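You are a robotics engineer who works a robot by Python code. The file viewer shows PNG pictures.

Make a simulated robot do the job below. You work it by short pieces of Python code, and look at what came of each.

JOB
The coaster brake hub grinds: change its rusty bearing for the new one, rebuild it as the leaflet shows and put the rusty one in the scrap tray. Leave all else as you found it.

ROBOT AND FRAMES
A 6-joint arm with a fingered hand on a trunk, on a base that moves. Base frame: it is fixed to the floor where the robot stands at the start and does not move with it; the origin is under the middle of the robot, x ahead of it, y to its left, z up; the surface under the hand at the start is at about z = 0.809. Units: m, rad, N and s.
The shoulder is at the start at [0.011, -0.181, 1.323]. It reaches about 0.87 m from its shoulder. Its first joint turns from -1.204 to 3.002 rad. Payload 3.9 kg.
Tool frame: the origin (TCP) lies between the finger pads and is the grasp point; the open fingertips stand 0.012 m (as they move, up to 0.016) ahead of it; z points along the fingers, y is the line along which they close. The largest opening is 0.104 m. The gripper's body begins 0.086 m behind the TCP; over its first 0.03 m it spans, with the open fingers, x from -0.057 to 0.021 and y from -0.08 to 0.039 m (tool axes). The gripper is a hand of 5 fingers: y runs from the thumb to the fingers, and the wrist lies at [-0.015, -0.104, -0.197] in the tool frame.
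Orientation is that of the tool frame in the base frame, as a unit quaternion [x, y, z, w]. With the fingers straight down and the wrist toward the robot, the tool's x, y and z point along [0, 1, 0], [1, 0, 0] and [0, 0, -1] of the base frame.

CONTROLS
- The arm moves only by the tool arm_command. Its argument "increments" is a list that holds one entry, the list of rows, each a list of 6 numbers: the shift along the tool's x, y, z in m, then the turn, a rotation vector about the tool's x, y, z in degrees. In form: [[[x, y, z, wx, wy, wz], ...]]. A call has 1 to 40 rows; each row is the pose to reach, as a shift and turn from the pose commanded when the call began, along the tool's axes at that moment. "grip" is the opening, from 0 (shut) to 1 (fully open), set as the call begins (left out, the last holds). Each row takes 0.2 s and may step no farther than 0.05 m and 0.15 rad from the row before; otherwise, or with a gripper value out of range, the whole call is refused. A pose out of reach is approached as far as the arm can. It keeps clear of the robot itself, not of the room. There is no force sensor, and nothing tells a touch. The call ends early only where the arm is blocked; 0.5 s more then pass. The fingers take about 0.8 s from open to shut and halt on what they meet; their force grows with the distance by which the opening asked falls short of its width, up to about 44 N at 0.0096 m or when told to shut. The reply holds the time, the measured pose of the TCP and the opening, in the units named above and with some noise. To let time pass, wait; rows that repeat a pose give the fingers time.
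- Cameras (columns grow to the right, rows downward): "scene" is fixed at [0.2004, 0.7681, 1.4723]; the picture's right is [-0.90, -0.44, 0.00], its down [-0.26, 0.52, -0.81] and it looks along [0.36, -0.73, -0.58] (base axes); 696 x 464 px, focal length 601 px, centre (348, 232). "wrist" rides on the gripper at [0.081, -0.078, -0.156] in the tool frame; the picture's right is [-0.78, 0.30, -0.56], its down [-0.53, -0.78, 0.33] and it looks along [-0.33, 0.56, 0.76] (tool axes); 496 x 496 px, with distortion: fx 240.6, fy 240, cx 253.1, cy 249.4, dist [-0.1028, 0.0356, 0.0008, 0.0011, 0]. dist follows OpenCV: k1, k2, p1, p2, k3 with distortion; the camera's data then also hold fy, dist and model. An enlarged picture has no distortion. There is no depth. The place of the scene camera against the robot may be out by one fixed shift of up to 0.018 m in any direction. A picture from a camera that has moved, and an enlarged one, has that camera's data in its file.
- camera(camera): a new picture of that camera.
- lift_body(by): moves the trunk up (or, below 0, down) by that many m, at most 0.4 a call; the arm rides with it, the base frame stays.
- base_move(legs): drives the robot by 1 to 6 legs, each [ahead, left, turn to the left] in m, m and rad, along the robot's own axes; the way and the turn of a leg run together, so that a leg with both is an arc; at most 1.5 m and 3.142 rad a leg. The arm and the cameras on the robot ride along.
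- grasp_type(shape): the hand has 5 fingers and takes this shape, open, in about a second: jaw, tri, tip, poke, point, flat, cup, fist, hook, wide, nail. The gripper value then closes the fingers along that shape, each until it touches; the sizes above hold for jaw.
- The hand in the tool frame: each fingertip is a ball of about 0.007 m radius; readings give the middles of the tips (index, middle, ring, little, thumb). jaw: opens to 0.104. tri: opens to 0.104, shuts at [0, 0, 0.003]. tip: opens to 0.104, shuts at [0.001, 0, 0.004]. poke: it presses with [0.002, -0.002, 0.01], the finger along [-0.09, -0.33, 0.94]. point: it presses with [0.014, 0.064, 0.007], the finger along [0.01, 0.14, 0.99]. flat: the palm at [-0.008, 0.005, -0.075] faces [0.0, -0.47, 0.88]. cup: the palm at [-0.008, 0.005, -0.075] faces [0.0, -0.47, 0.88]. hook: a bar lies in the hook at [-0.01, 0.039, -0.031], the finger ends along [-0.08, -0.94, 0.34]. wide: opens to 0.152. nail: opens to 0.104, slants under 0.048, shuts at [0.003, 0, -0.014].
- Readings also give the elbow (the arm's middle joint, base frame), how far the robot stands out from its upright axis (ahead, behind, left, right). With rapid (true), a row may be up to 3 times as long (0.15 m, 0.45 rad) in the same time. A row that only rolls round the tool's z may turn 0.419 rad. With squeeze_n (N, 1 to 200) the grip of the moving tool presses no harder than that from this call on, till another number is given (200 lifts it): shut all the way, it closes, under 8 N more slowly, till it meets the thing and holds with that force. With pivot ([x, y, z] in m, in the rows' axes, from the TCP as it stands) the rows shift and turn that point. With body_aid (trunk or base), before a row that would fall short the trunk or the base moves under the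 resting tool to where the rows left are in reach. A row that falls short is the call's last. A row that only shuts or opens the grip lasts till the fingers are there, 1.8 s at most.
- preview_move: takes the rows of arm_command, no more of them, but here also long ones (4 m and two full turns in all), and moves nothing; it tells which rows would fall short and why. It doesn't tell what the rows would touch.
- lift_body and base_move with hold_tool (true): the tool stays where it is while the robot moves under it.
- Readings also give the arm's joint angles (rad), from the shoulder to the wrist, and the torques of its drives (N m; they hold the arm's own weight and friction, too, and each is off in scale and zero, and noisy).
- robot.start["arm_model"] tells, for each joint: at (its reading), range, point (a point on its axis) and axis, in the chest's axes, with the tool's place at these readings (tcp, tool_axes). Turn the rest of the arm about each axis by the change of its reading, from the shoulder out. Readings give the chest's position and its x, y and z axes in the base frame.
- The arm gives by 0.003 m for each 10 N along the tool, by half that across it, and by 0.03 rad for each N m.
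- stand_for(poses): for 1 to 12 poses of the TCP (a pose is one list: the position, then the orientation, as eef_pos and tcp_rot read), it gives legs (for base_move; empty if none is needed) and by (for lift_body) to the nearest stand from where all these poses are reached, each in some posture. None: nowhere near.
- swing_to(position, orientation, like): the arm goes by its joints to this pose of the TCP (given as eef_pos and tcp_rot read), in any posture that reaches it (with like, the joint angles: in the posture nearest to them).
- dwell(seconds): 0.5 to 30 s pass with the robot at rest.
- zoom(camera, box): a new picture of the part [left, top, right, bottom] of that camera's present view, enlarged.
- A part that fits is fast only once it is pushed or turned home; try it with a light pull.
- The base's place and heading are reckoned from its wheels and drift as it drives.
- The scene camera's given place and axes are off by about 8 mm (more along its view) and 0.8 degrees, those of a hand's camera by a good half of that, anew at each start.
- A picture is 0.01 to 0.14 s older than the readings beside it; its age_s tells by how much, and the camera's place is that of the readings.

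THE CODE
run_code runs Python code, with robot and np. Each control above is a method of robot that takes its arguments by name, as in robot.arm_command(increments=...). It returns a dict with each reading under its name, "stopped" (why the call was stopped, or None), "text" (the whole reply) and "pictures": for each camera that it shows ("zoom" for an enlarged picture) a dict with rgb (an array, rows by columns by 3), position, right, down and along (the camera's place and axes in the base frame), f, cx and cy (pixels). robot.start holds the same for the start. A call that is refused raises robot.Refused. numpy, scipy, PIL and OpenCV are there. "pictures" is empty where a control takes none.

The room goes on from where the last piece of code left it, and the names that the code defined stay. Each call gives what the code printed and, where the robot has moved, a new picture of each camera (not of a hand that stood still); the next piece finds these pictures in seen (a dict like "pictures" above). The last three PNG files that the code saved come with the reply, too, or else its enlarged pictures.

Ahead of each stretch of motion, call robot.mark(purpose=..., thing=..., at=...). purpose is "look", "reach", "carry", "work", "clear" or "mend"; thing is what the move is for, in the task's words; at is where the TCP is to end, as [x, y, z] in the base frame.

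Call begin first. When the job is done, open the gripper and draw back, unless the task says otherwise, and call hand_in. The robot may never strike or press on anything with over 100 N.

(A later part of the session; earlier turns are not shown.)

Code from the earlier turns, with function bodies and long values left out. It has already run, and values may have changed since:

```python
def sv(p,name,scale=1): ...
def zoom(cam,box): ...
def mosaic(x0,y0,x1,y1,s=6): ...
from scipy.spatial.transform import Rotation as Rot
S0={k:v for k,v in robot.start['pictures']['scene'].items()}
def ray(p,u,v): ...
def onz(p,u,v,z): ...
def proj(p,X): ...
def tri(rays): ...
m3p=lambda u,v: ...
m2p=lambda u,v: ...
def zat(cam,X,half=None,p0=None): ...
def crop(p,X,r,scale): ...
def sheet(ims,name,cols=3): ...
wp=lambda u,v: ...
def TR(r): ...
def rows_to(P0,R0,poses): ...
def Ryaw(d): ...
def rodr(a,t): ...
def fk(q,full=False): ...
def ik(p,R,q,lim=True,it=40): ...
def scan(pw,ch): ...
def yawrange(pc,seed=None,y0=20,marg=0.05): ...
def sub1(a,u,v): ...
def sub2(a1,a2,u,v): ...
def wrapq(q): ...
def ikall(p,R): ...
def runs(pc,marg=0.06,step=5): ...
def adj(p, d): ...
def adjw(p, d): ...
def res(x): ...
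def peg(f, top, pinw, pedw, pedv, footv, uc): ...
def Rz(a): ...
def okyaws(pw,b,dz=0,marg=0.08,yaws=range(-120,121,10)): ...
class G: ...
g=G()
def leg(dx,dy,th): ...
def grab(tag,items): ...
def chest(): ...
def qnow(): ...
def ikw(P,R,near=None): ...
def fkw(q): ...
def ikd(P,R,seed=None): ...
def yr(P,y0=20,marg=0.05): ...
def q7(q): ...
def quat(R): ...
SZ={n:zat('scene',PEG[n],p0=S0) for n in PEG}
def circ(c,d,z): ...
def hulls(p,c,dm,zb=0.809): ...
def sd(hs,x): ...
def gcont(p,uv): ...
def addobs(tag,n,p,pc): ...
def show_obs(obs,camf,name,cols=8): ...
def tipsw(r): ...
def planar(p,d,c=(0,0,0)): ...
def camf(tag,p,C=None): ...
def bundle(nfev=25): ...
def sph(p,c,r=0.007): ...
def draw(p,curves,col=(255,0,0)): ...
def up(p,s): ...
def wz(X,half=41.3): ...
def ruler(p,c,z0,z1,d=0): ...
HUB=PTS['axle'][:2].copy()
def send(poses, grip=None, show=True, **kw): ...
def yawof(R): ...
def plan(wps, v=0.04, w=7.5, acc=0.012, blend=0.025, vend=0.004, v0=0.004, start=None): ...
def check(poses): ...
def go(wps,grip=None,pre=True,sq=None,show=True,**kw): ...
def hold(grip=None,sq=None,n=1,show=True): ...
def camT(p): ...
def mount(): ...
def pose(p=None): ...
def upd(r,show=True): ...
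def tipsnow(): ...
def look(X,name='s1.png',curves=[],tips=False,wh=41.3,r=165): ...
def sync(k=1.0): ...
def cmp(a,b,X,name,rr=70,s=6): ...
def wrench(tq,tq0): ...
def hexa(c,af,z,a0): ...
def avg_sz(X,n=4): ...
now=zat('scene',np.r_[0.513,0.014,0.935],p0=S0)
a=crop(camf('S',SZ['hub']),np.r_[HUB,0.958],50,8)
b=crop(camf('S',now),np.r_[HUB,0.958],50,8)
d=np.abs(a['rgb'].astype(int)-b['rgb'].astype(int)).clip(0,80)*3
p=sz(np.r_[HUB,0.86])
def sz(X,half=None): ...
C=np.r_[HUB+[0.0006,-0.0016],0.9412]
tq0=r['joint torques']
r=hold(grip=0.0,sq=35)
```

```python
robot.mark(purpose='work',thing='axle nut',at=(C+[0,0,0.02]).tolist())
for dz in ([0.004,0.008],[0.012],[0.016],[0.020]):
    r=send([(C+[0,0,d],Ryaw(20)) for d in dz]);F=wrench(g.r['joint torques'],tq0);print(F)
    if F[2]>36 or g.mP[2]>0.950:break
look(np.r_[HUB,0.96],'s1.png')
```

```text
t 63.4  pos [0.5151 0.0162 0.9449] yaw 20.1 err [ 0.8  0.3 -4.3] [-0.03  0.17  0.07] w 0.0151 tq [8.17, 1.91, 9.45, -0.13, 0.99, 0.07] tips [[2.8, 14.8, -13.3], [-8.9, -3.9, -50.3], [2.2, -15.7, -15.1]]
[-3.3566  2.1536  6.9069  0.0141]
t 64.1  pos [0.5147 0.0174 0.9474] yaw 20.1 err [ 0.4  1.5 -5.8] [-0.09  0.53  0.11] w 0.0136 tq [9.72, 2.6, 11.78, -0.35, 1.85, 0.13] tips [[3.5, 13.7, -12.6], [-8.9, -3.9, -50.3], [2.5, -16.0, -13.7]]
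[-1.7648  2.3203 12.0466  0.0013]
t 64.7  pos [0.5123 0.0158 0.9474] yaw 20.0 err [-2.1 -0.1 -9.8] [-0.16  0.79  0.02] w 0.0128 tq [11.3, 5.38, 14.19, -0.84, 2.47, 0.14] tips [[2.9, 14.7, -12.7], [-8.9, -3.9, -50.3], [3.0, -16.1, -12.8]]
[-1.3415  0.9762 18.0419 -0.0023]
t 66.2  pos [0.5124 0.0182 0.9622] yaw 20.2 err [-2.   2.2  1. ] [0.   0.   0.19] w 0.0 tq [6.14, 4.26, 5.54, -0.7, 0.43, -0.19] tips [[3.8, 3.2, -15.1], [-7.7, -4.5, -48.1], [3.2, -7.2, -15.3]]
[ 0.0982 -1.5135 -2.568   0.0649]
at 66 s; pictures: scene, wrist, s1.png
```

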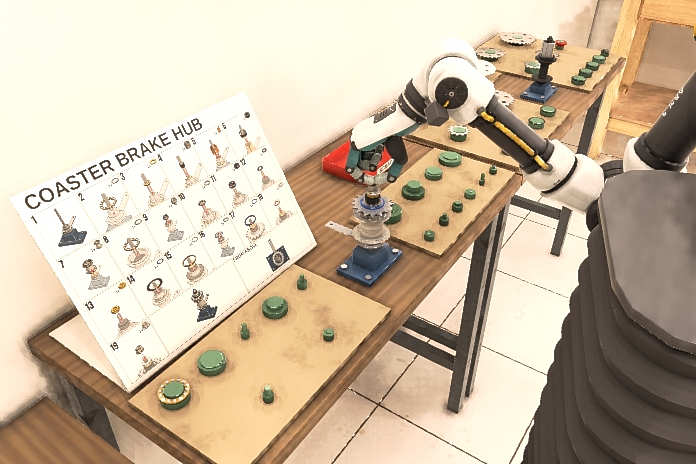

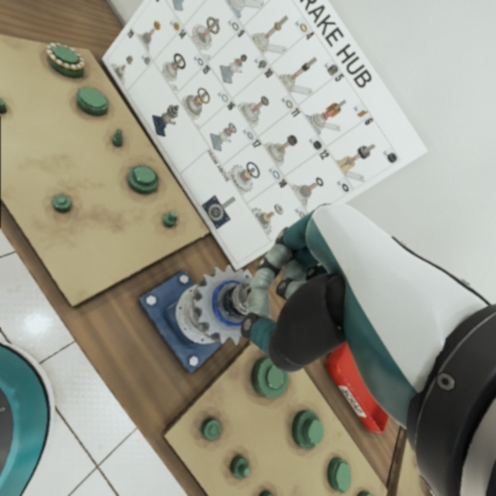

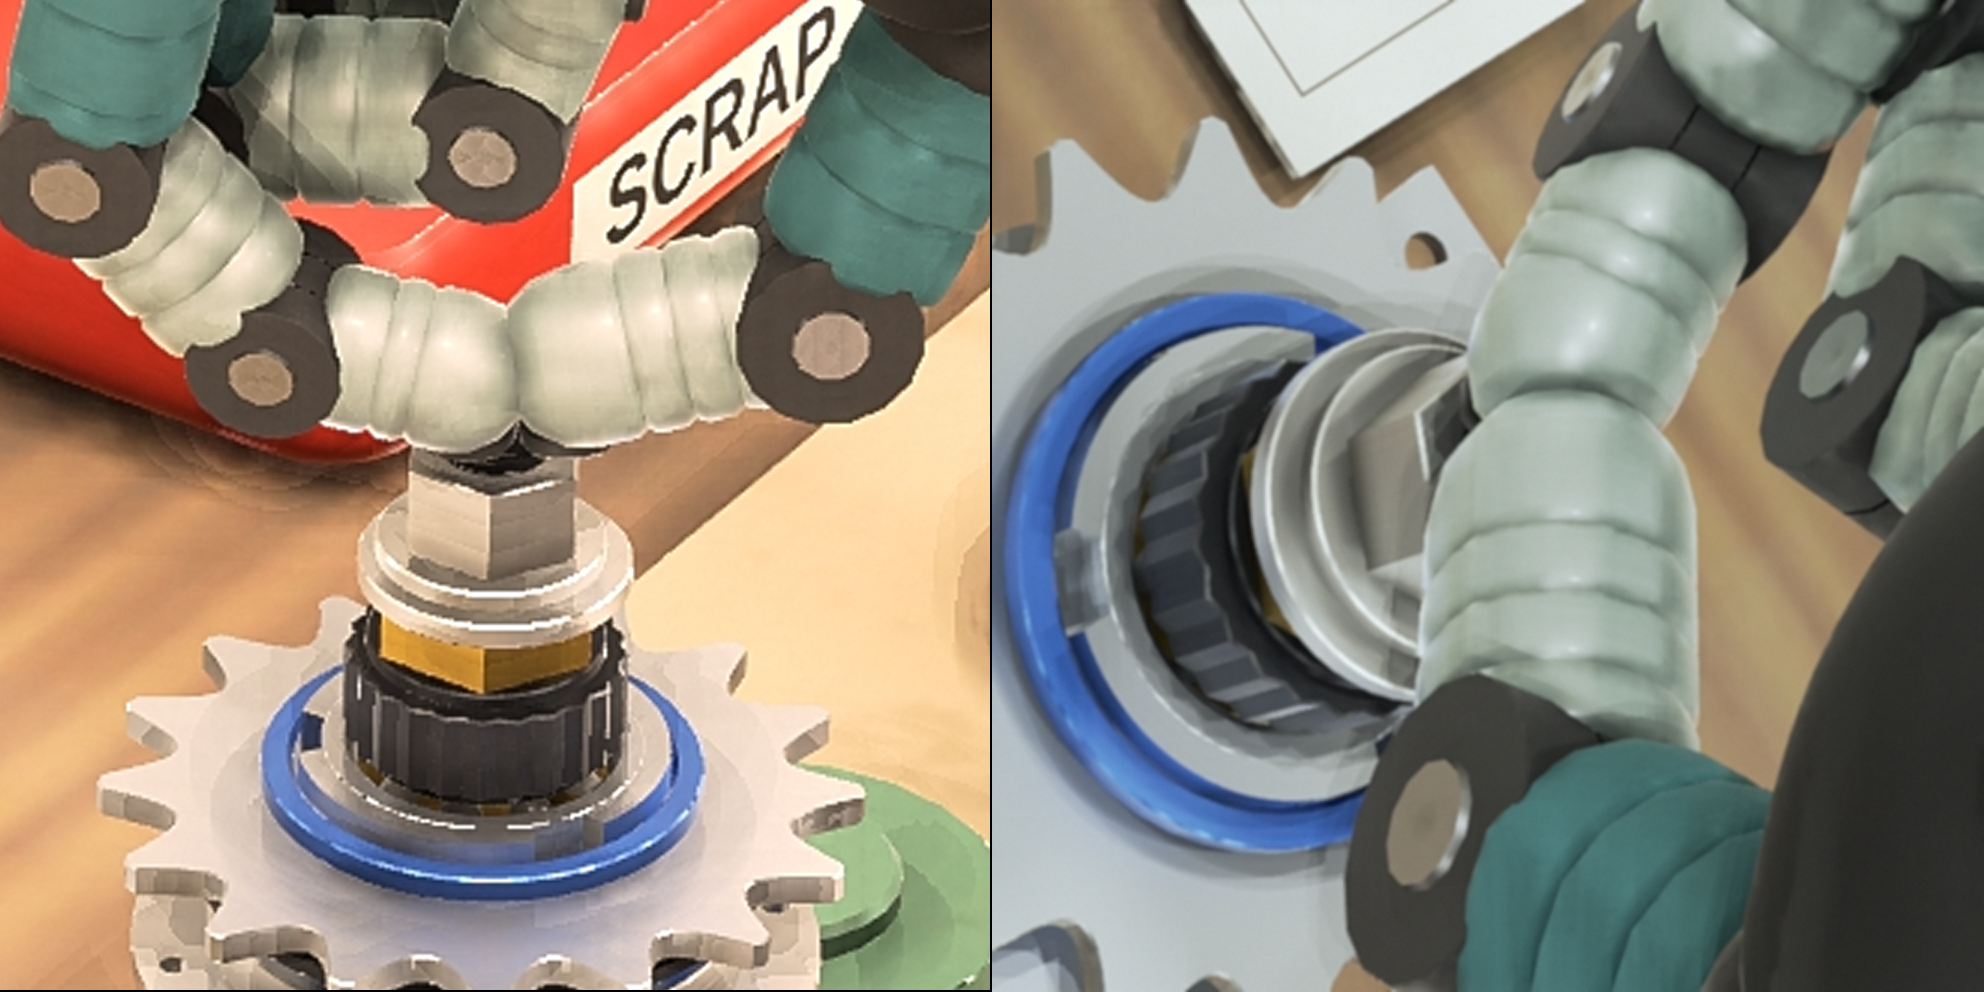

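```python
robot.mark(purpose='reach',thing='axle nut',at=[*HUB,0.954])
def tcp_for(c,z,yaw,off):
    return np.r_[np.array(c)[:2]-(Ryaw(yaw)@np.r_[off,0])[:2],z]
NOFF=np.array([0.0025,-0.0005])
C=tcp_for(HUB+[0.001,-0.0012],0.9535,20,NOFF)
r=send([(g.P,g.R),(g.P,g.R),(C+[0,0,0.004],Ryaw(20)),(C,Ryaw(20))],grip=0.2);tq0=r['joint torques']
r=hold(grip=0.0,sq=200);print(wrench(g.r['joint torques'],tq0))
look(np.r_[HUB,0.96],'s1.png')
```

```text
t 68.0  pos [0.5151 0.0144 0.9533] yaw 20.1 err [-0.9  0.2 -0.2] [-0.01  0.03  0.11] w 0.0209 tq [6.43, 5.3, 6.88, -0.54, 0.99, -0.12] tips [[3.3, 18.6, -13.5], [-8.0, -3.4, -47.0], [2.5, -18.6, -15.1]]
t 69.6  pos [0.5155 0.013  0.9549] yaw 20.1 err [-0.5 -1.2  1.4] [0.04 0.01 0.09] w 0.0075 tq [5.81, 4.63, 6.53, -0.33, 0.86, -0.06] tips [[3.0, 12.2, -13.0], [-8.3, -3.8, -54.5], [3.3, -12.6, -14.8]]
[-0.359   0.8501 -1.1143 -0.0485]
at 70 s; pictures: scene, wrist, s1.png
```

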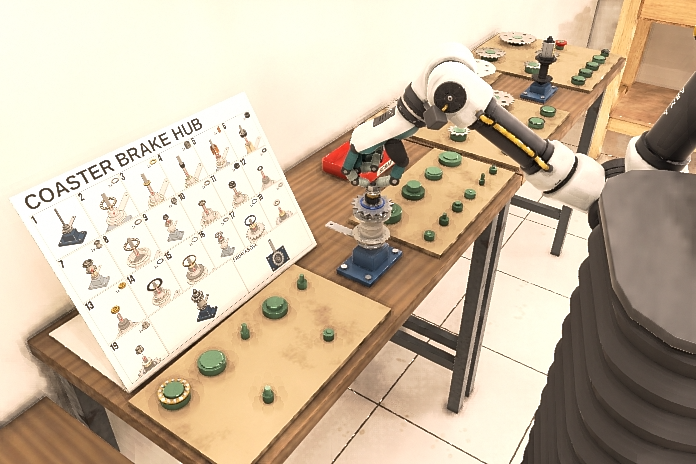

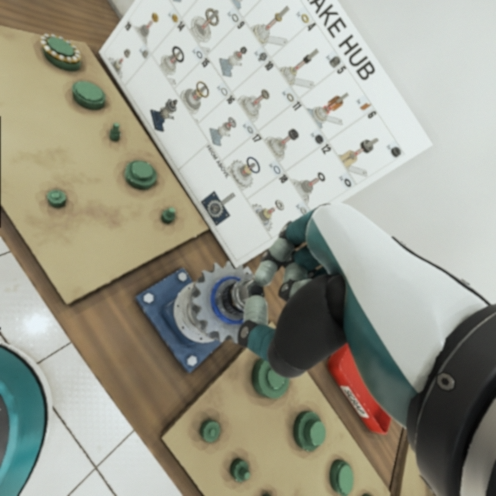

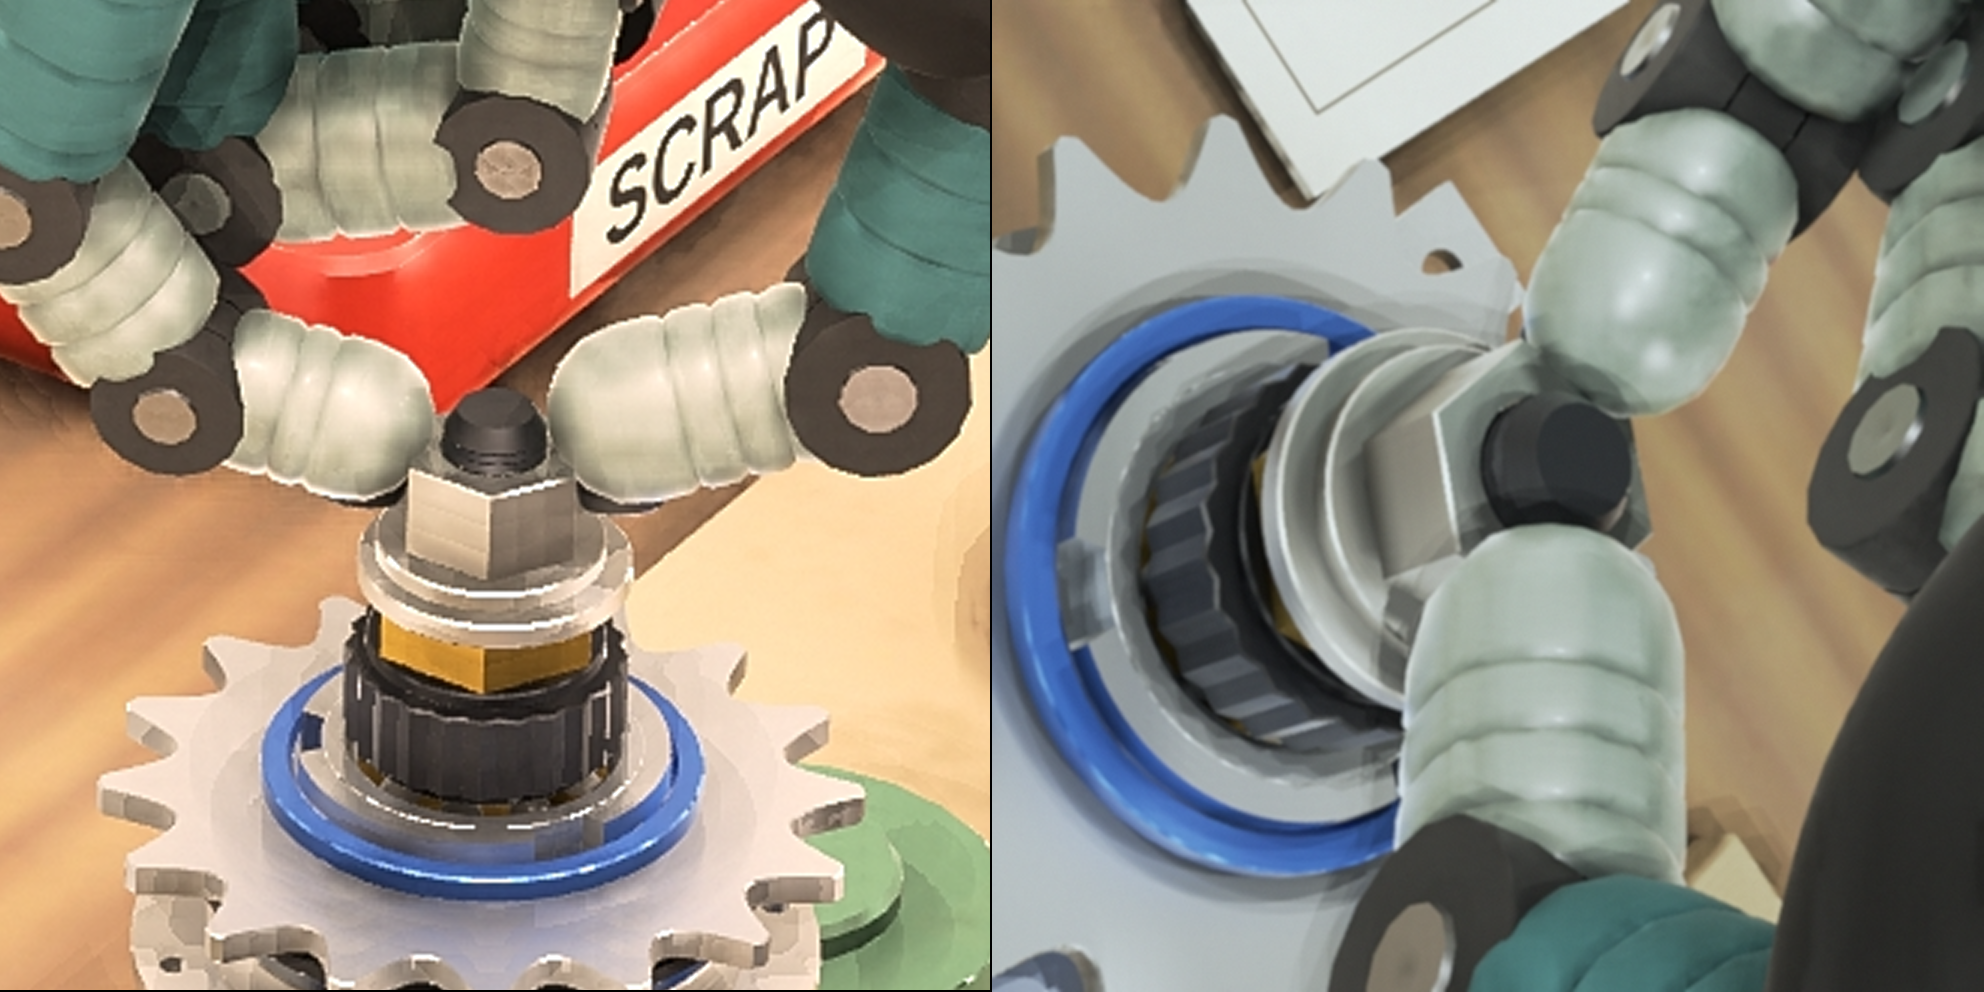

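```python
robot.mark(purpose='work',thing='axle nut',at=C.tolist())
def nutcorner():
    p=zat('scene',np.r_[0.513,0.014,0.935],p0=S0)
    a=crop(camf('S',SZ['hub']),np.r_[HUB,0.958],50,1)['rgb'].astype(int);b=crop(camf('S',p),np.r_[HUB,0.958],50,1)['rgb'].astype(int)
    return a[55:68,40:58,1].mean(0).round(),b[55:68,40:58,1].mean(0).round()
for ys in ([26,32],[38,44]):
    r=send([(tcp_for(HUB+[0.0006,-0.0004],0.952,y,NOFF),Ryaw(y)) for y in ys]);print(wrench(g.r['joint torques'],tq0))
look(np.r_[HUB,0.96],'s1.png')
```

```text
t 70.4  pos [0.5146 0.0126 0.9546] yaw 31.8 err [-1.5 -2.6  2.6] [-0.04 -0.43 -0.17] w 0.0074 tq [5.43, 2.42, 5.04, 1.13, 0.58, -0.04] tips [[3.0, 12.2, -13.0], [-8.2, -2.2, -58.8], [5.2, -13.7, -14.9]]
[-1.3807  6.2656 -5.6157  0.1399]
t 71.2  pos [0.5154 0.0136 0.9543] yaw 43.6 err [-1.  -2.   2.3] [-0.11 -0.2  -0.44] w 0.0074 tq [5.28, 3.27, 4.83, 1.35, 0.32, -0.03] tips [[3.0, 12.2, -13.0], [-8.2, -2.2, -58.8], [3.6, -13.5, -15.0]]
[-3.3326  6.6867 -5.7487  0.1799]
at 71 s; pictures: scene, wrist, s1.png
```

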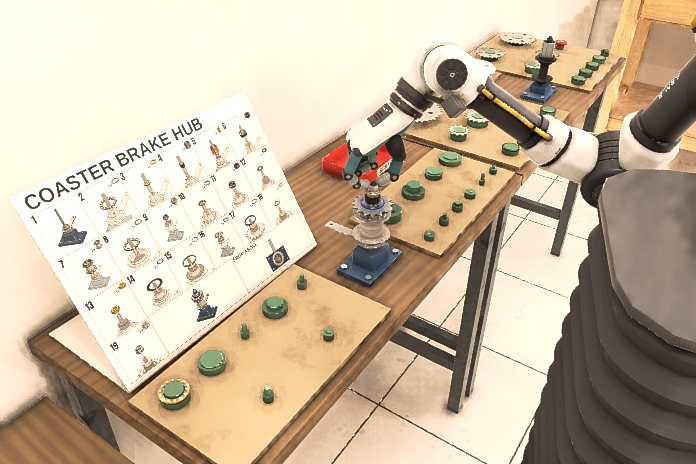

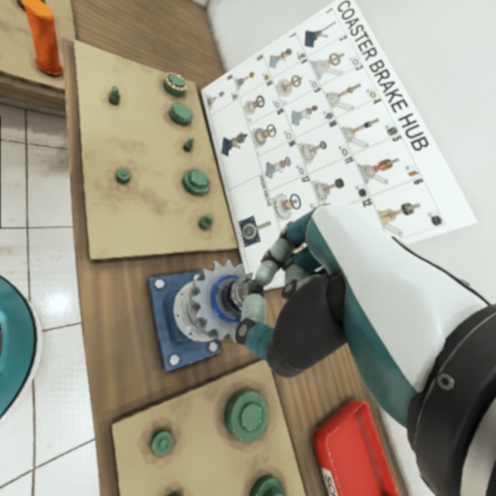

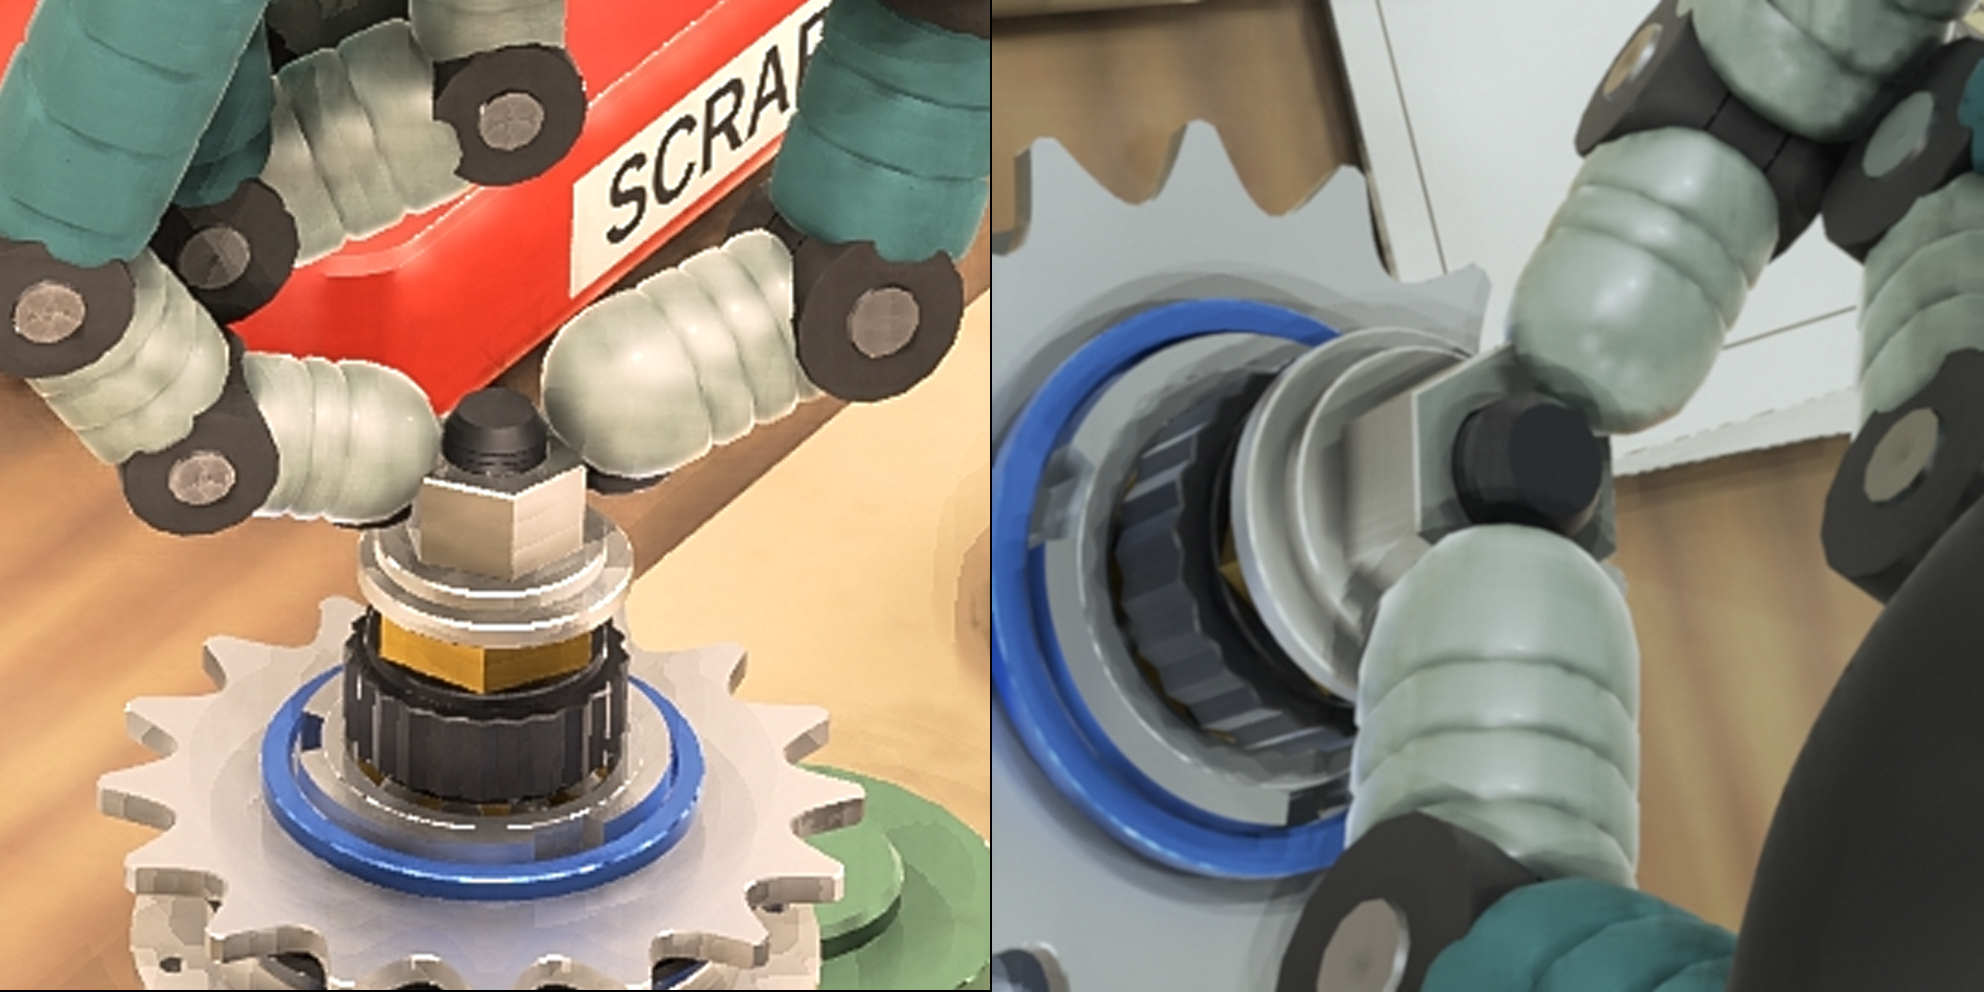

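```python
def turn(c,z0,z1,y0,y1,off,step=15,**kw):
    n=max(1,int(np.ceil(abs(y1-y0)/step)))
    ps=[(tcp_for(c,z0+(z1-z0)*k/n,y0+(y1-y0)*k/n,off),Ryaw(y0+(y1-y0)*k/n)) for k in range(1,n+1)]
    return ps
HC=HUB+[0.0006,-0.0006]
for y in (95,100,105,110):print(y,check(turn(HC,0.953,0.953,44,y,NOFF)))
r=send(turn(HC,0.953,0.9535,44,100,NOFF,step=8));print(wrench(g.r['joint torques'],tq0))
look(np.r_[HUB,0.96],'s1.png')
```

```text
95 None
100 None
105 None
110 None
t 72.9  pos [0.5165 0.0181 0.9545] yaw 99.8 err [-0.2  0.3  1. ] [ 0.17 -0.07 -0.21] w 0.0073 tq [8.11, 6.21, 4.92, 0.52, -0.32, -0.09] tips [[3.0, 12.2, -13.0], [-8.2, -2.2, -58.8], [3.3, -11.8, -14.8]]
[-6.9142  0.6054  3.1057  0.3235]
at 73 s; pictures: scene, wrist, s1.png
```

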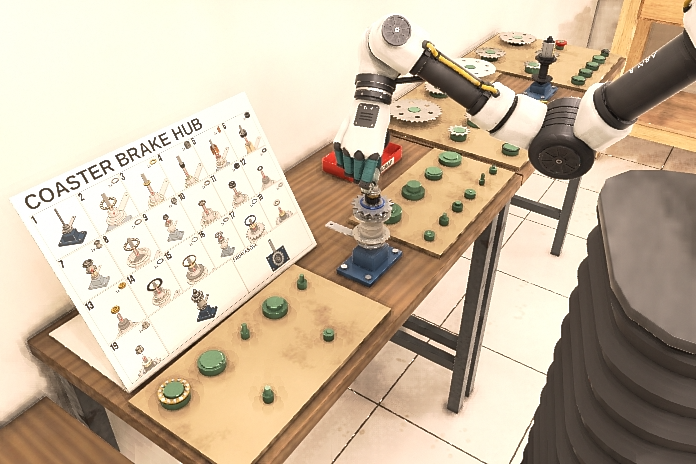

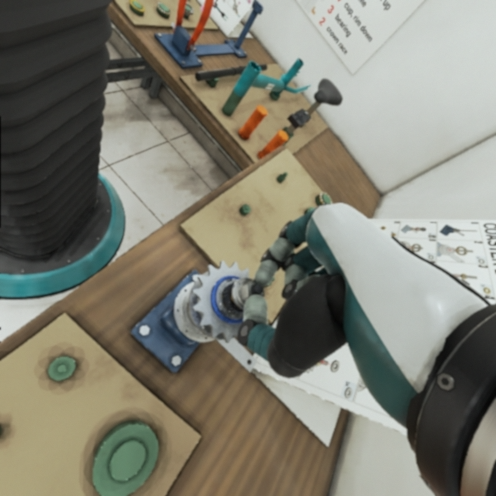

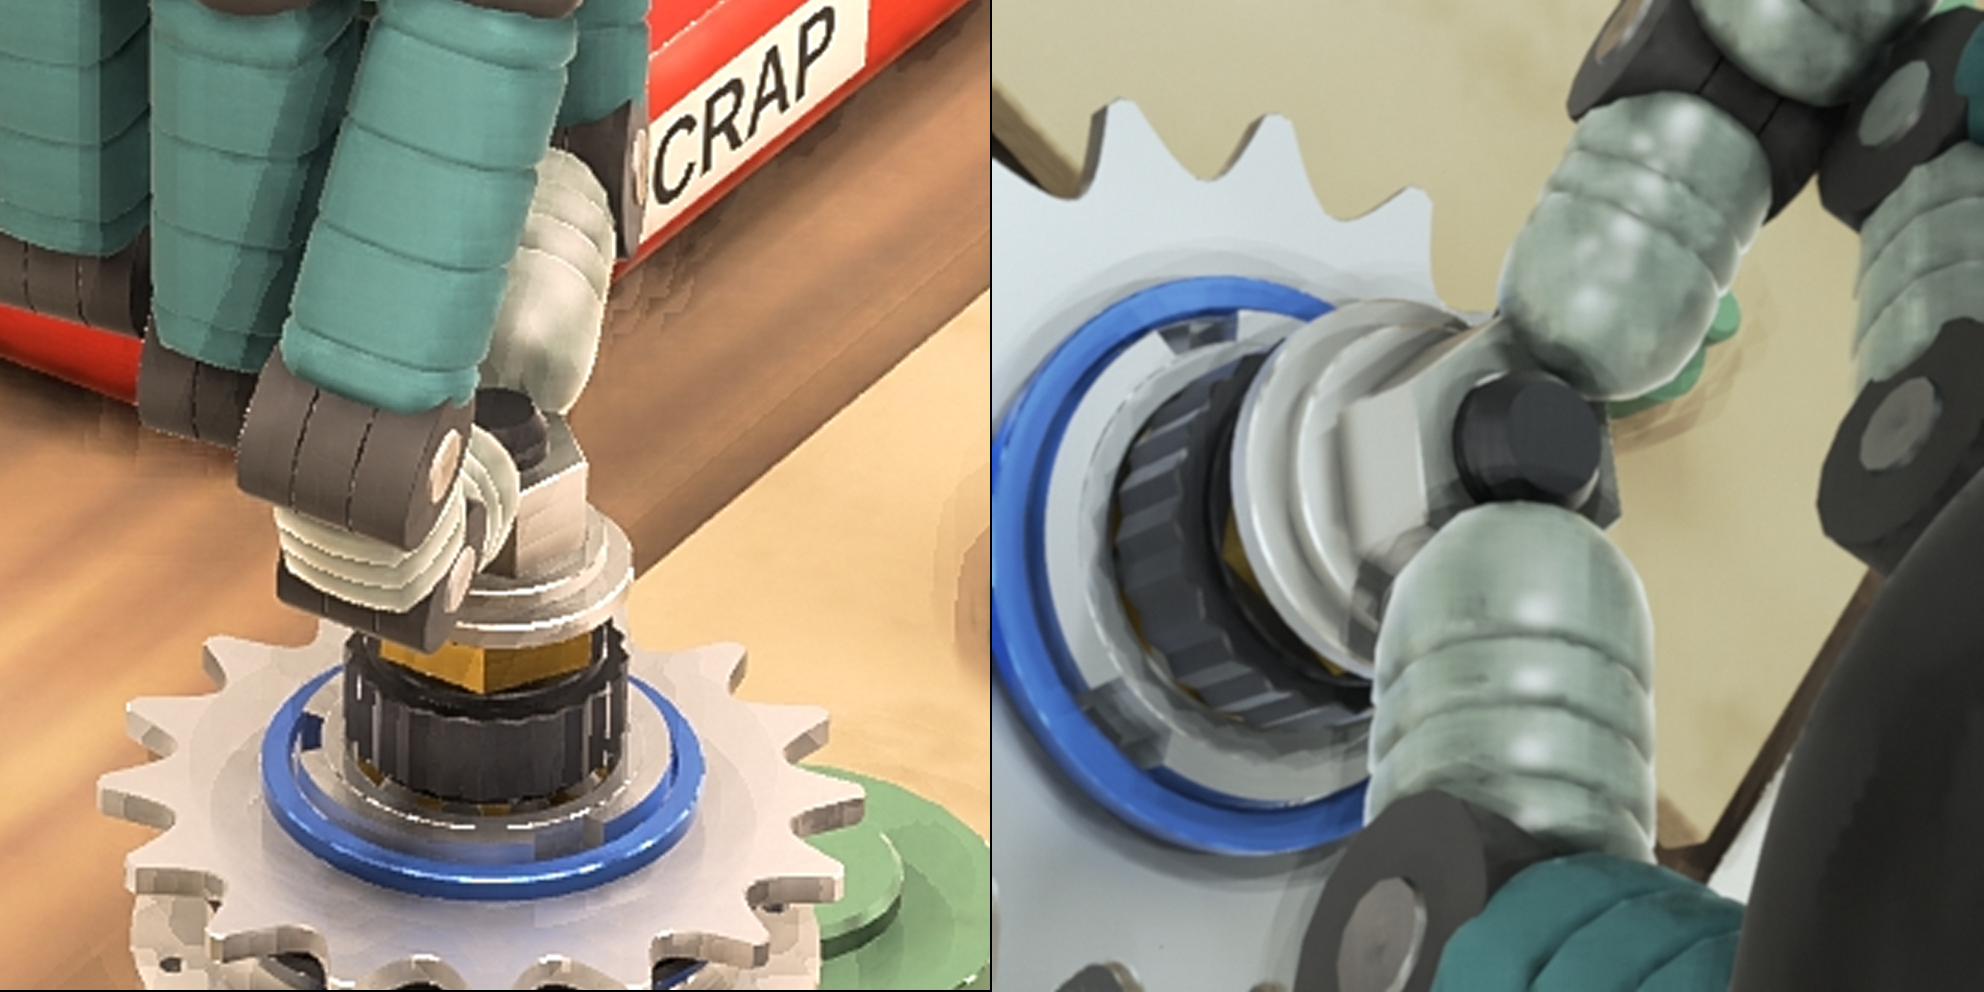

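```python
tq1=g.r['joint torques']
r=send([(g.P+[0,0,0.002],g.R),(g.P+[0,0,0.004],g.R)]);print(wrench(g.r['joint torques'],tq1))
look(np.r_[HUB,0.96],'s1.png')
for y in (-30,-25,-20,115,120,125):print(y,check([(tcp_for(HC,0.954,a,NOFF),Ryaw(a)) for a in np.linspace(100,y,12)]))
```

```text
t 73.5  pos [0.5159 0.0188 0.9544] yaw 99.8 err [-0.8  0.9 -3.1] [ 0.14  0.14 -0.15] w 0.0069 tq [9.52, 6.64, 7.29, 0.66, -0.1, 0.01] tips [[3.0, 12.2, -13.0], [-8.2, -2.2, -58.8], [3.3, -11.8, -14.8]]
[ 0.2528 -0.3714  5.7526 -0.0759]
-30 row 12 (row 12: the arm would meet the robot's body; short by 0.001 m and 0.07 rad; the last pose is in reach with the trunk moved by -0.15 m; with body_aid the robot looks for a place from which the rows are in reach)
-25 None
-20 None
115 row 10, 11, 12 (row 10: joint 5 at its end (1 is at the shoulder); short by 0.003 m and 0.07 rad; another posture of the arm reaches the last pose; with body_aid the robot looks for a place from which the rows are in reach)
120 row 7, 8, 9, 10, 11, 12 (row 7: joint 5 at its end (1 is at the shoulder); short by 0.002 m and 0.052 rad; another posture of the arm reaches the last pose; with body_aid the robot looks for a place from which the rows are in reach)
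125 row 6, 7, 8, 9, 10, 11, 12 (row 6: joint 5 at its end (1 is at the shoulder); short by 0.002 m and 0.052 rad; the last pose is in reach with the trunk moved by -0.15 m; with body_aid the robot looks for a place from which the rows are in reach)
at 74 s; pictures: scene, wrist, s1.png
```

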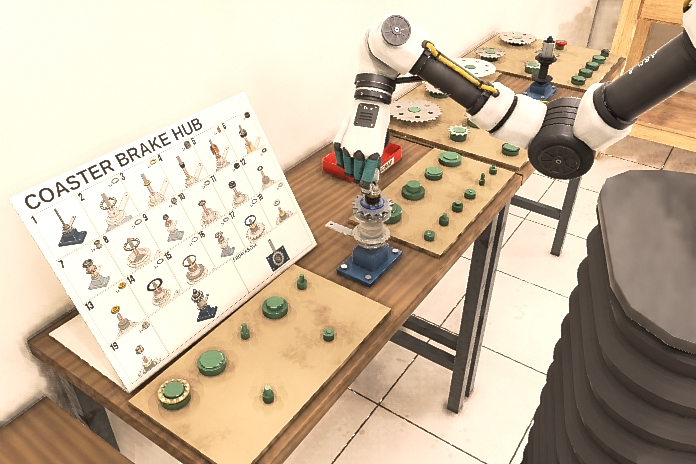

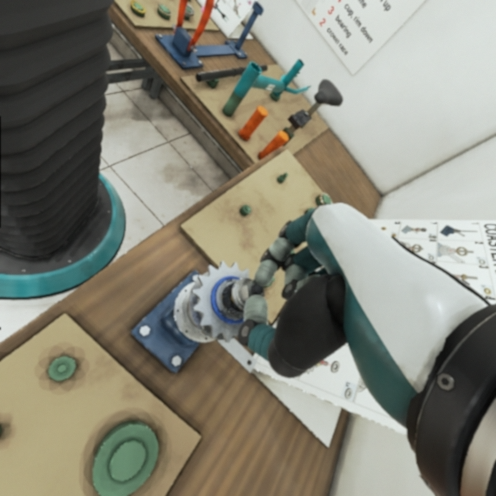

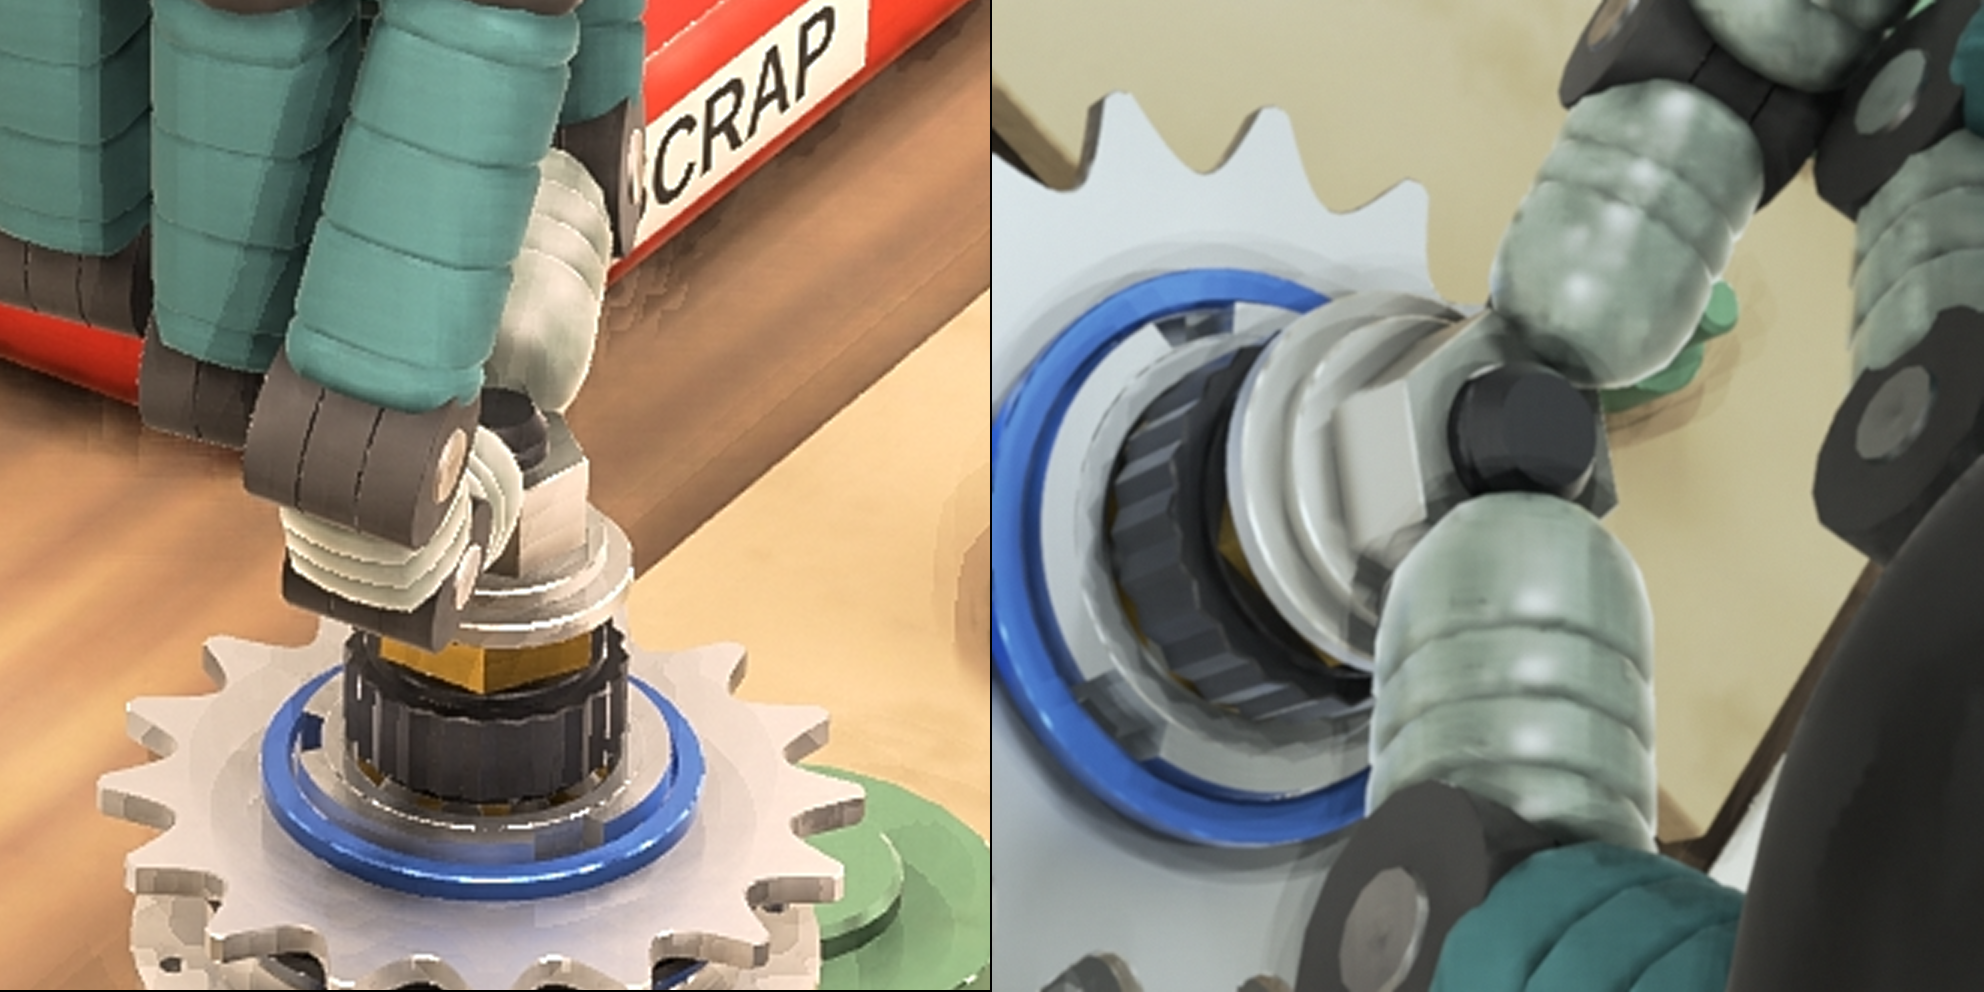

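```python
def roll(y1,off,grip=None,step=18,lead=0,dz=0,show=True,**kw):
    # pure roll about the pinch point; y1 is the final yaw
    y0=yawof(g.R);d=y1-y0;n=max(2,int(np.ceil(abs(d)/step*1.25)))
    t=np.arange(1,n+1)/n;s=0.55*t+0.45*(0.5-0.5*np.cos(np.pi*t))
    rows=[[0,0,0,0,0,0.0]]*lead+[[0,0,float(-dz*a),0,0,float(-d*a)] for a in s]
    a=dict(kw)
    if grip is not None:a['grip']=grip;g.grip=grip
    piv=np.r_[off,0]
    r=robot.arm_command(increments=[rows],pivot=piv.tolist(),**a)
    c=g.P+g.R@piv;g.R=g.R@Rot.from_euler('z',-d,degrees=True).as_matrix();g.P=c-g.R@piv+[0,0,dz]
    upd(r,show)
    if r['stopped']:print('STOPPED',r['text'])
    return r
r=send([(g.P-[0,0,0.002],g.R),(g.P-[0,0,0.0035],g.R)],grip=0.22)
r=roll(-20,NOFF)
look(np.r_[HUB,0.96],'s1.png')
now=zat('scene',np.r_[0.513,0.014,0.935],p0=S0)
a=crop(camf('S',SZ['hub']),np.r_[HUB,0.958],50,8);b=crop(camf('S',now),np.r_[HUB,0.958],50,8);sheet([a,b],'s2.png')
```

```text
t 75.2  pos [0.5156 0.0188 0.9541] yaw 99.8 err [-1.1  0.9  0.1] [ 0.18  0.03 -0.15] w 0.0232 tq [9.65, 7.89, 6.19, 0.24, 0.33, -0.04] tips [[2.6, 18.6, -12.4], [-9.1, -3.9, -47.8], [1.6, -20.2, -15.3]]
t 78.1  pos [0.5129 0.0144 0.9531] yaw -19.6 err [-1.1  0.  -0.9] [ 0.18 -0.08  0.4 ] w 0.0231 tq [7.27, -0.21, 6.54, -0.82, 0.9, -0.05] tips [[2.6, 18.6, -12.4], [-9.1, -3.9, -47.8], [1.6, -20.2, -15.3]]
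at 78 s; pictures: scene, wrist, s1.png, s2.png
```

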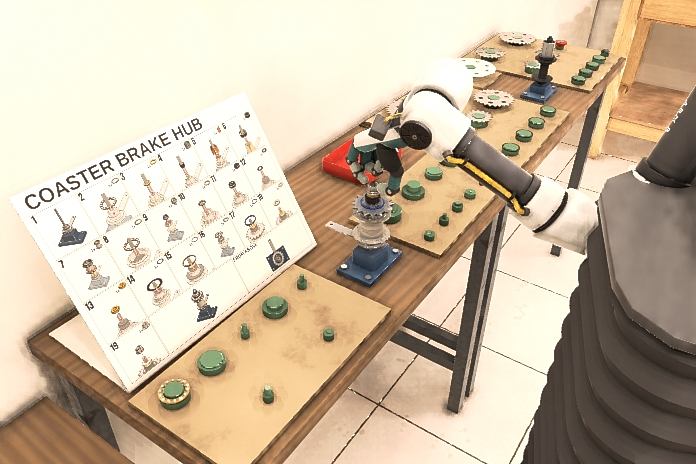

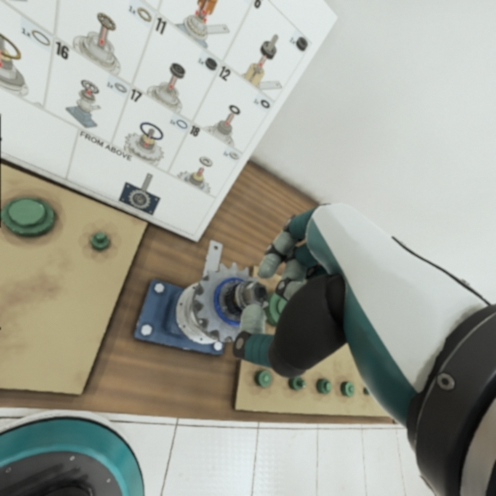

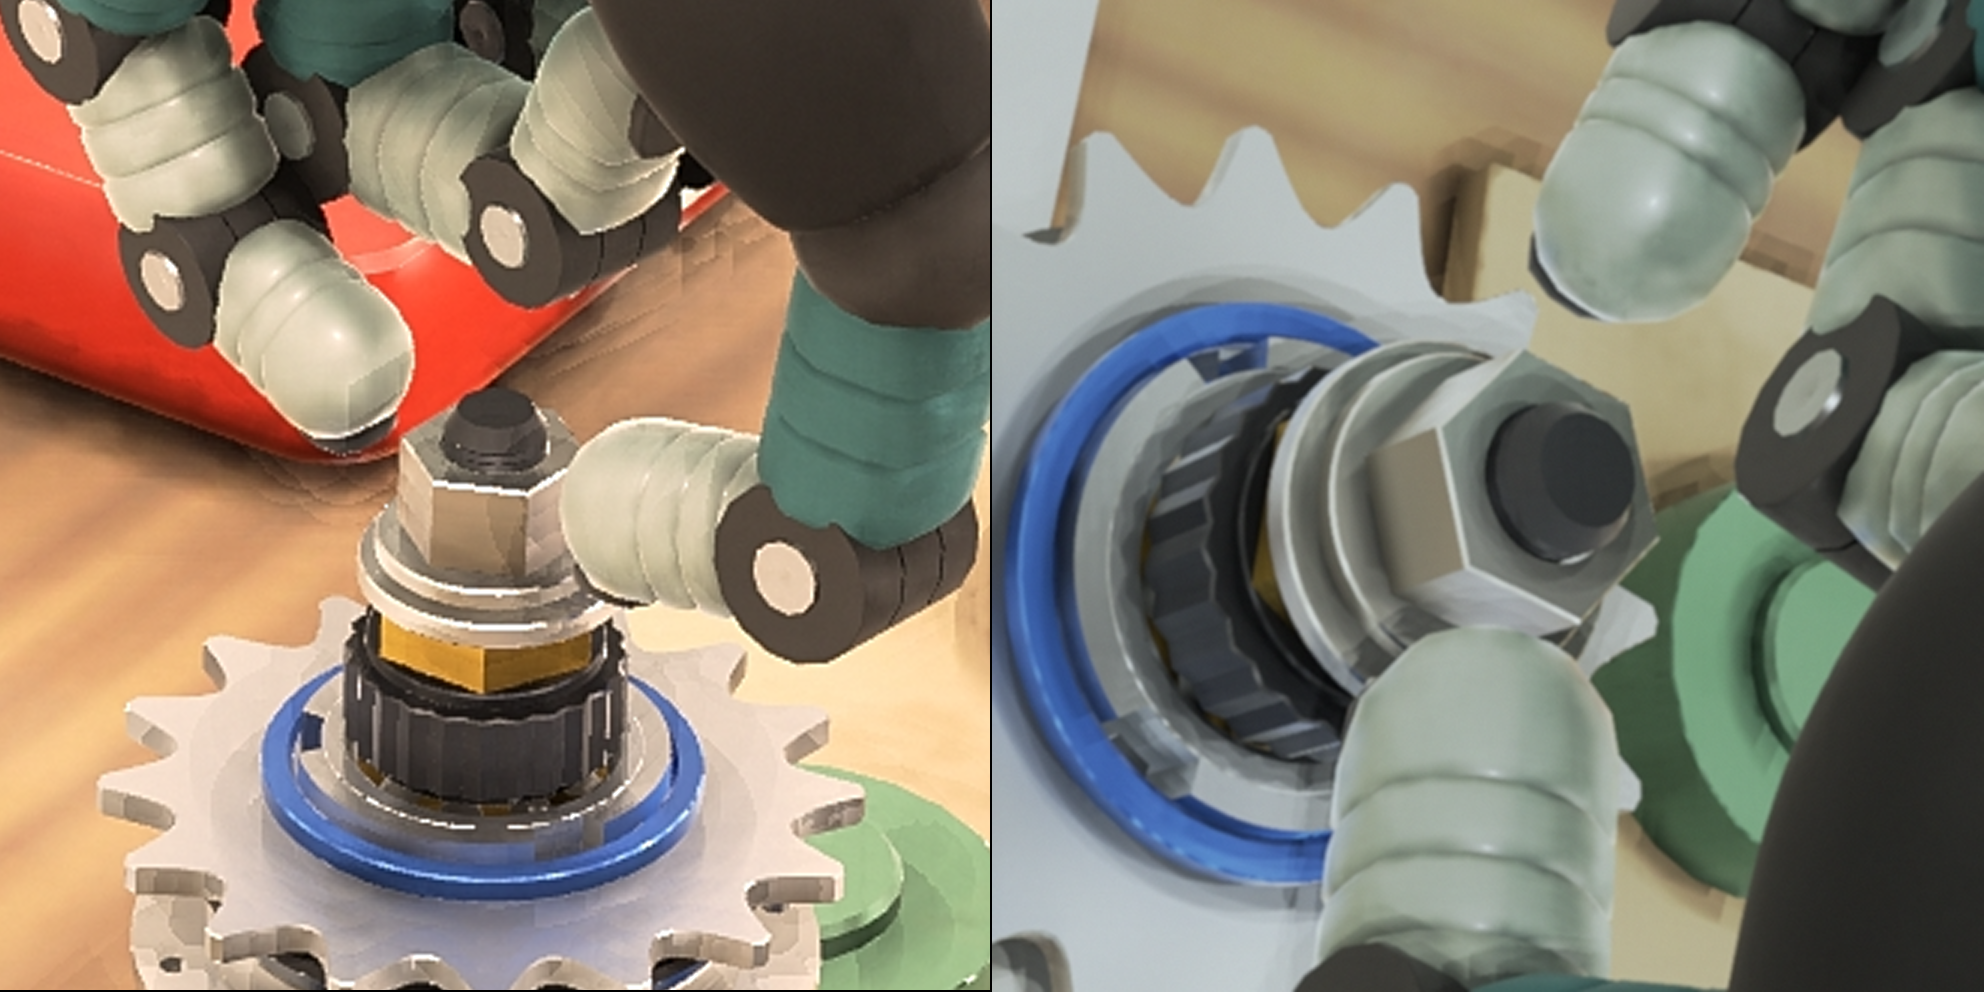

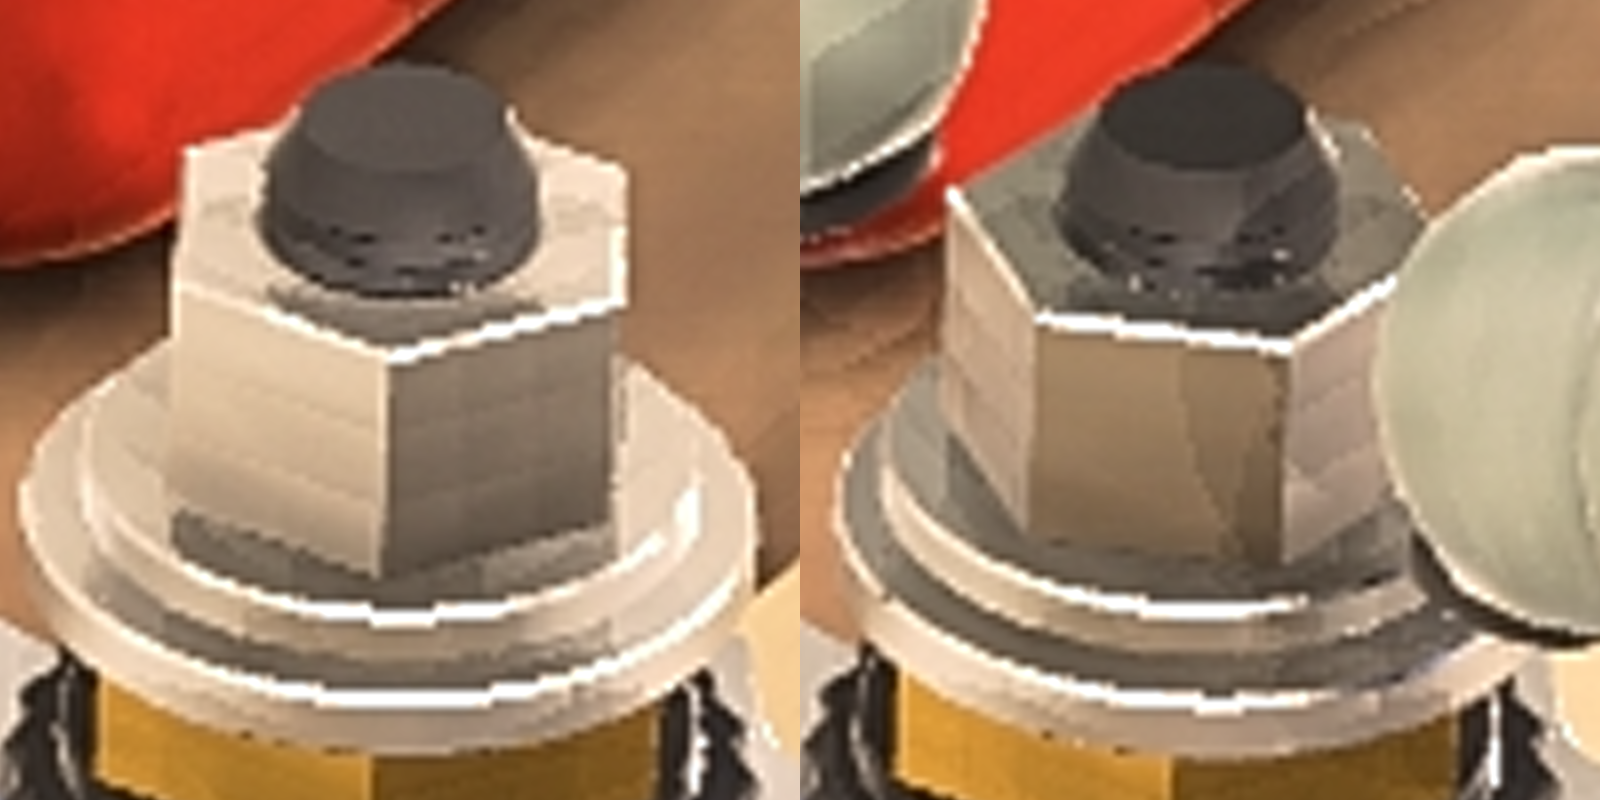

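```python
r=hold(grip=0.0,sq=200)
r=roll(100,NOFF,step=15)
r=send([(g.P+[0,0,0.0035],g.R)])
look(np.r_[HUB,0.96],'s1.png')
```

```text
t 79.7  pos [0.5127 0.0151 0.9535] yaw -19.5 err [-1.2  0.7 -0.5] [0.24 0.03 0.46] w 0.0075 tq [7.06, -0.2, 6.36, -0.62, 0.81, -0.04] tips [[2.7, 12.7, -12.7], [-8.0, -3.7, -54.0], [3.5, -13.5, -15.0]]
t 82.1  pos [0.5137 0.0182 0.9542] yaw 100.3 err [-3.   0.4  0.2] [ 0.03 -0.08  0.35] w 0.0072 tq [11.12, 4.44, 7.04, 1.09, 1.44, -0.07] tips [[3.0, 12.1, -13.6], [-7.9, -1.9, -59.1], [5.0, -12.6, -14.7]]
t 82.5  pos [0.5135 0.0181 0.9544] yaw 100.4 err [-3.2  0.3 -3.1] [0.02 0.02 0.37] w 0.0068 tq [11.83, 7.21, 8.21, 1.01, 1.29, -0.09] tips [[3.1, 12.1, -12.5], [-7.9, -1.9, -59.1], [4.4, -13.5, -14.8]]
at 82 s; pictures: scene, wrist, s1.png
```

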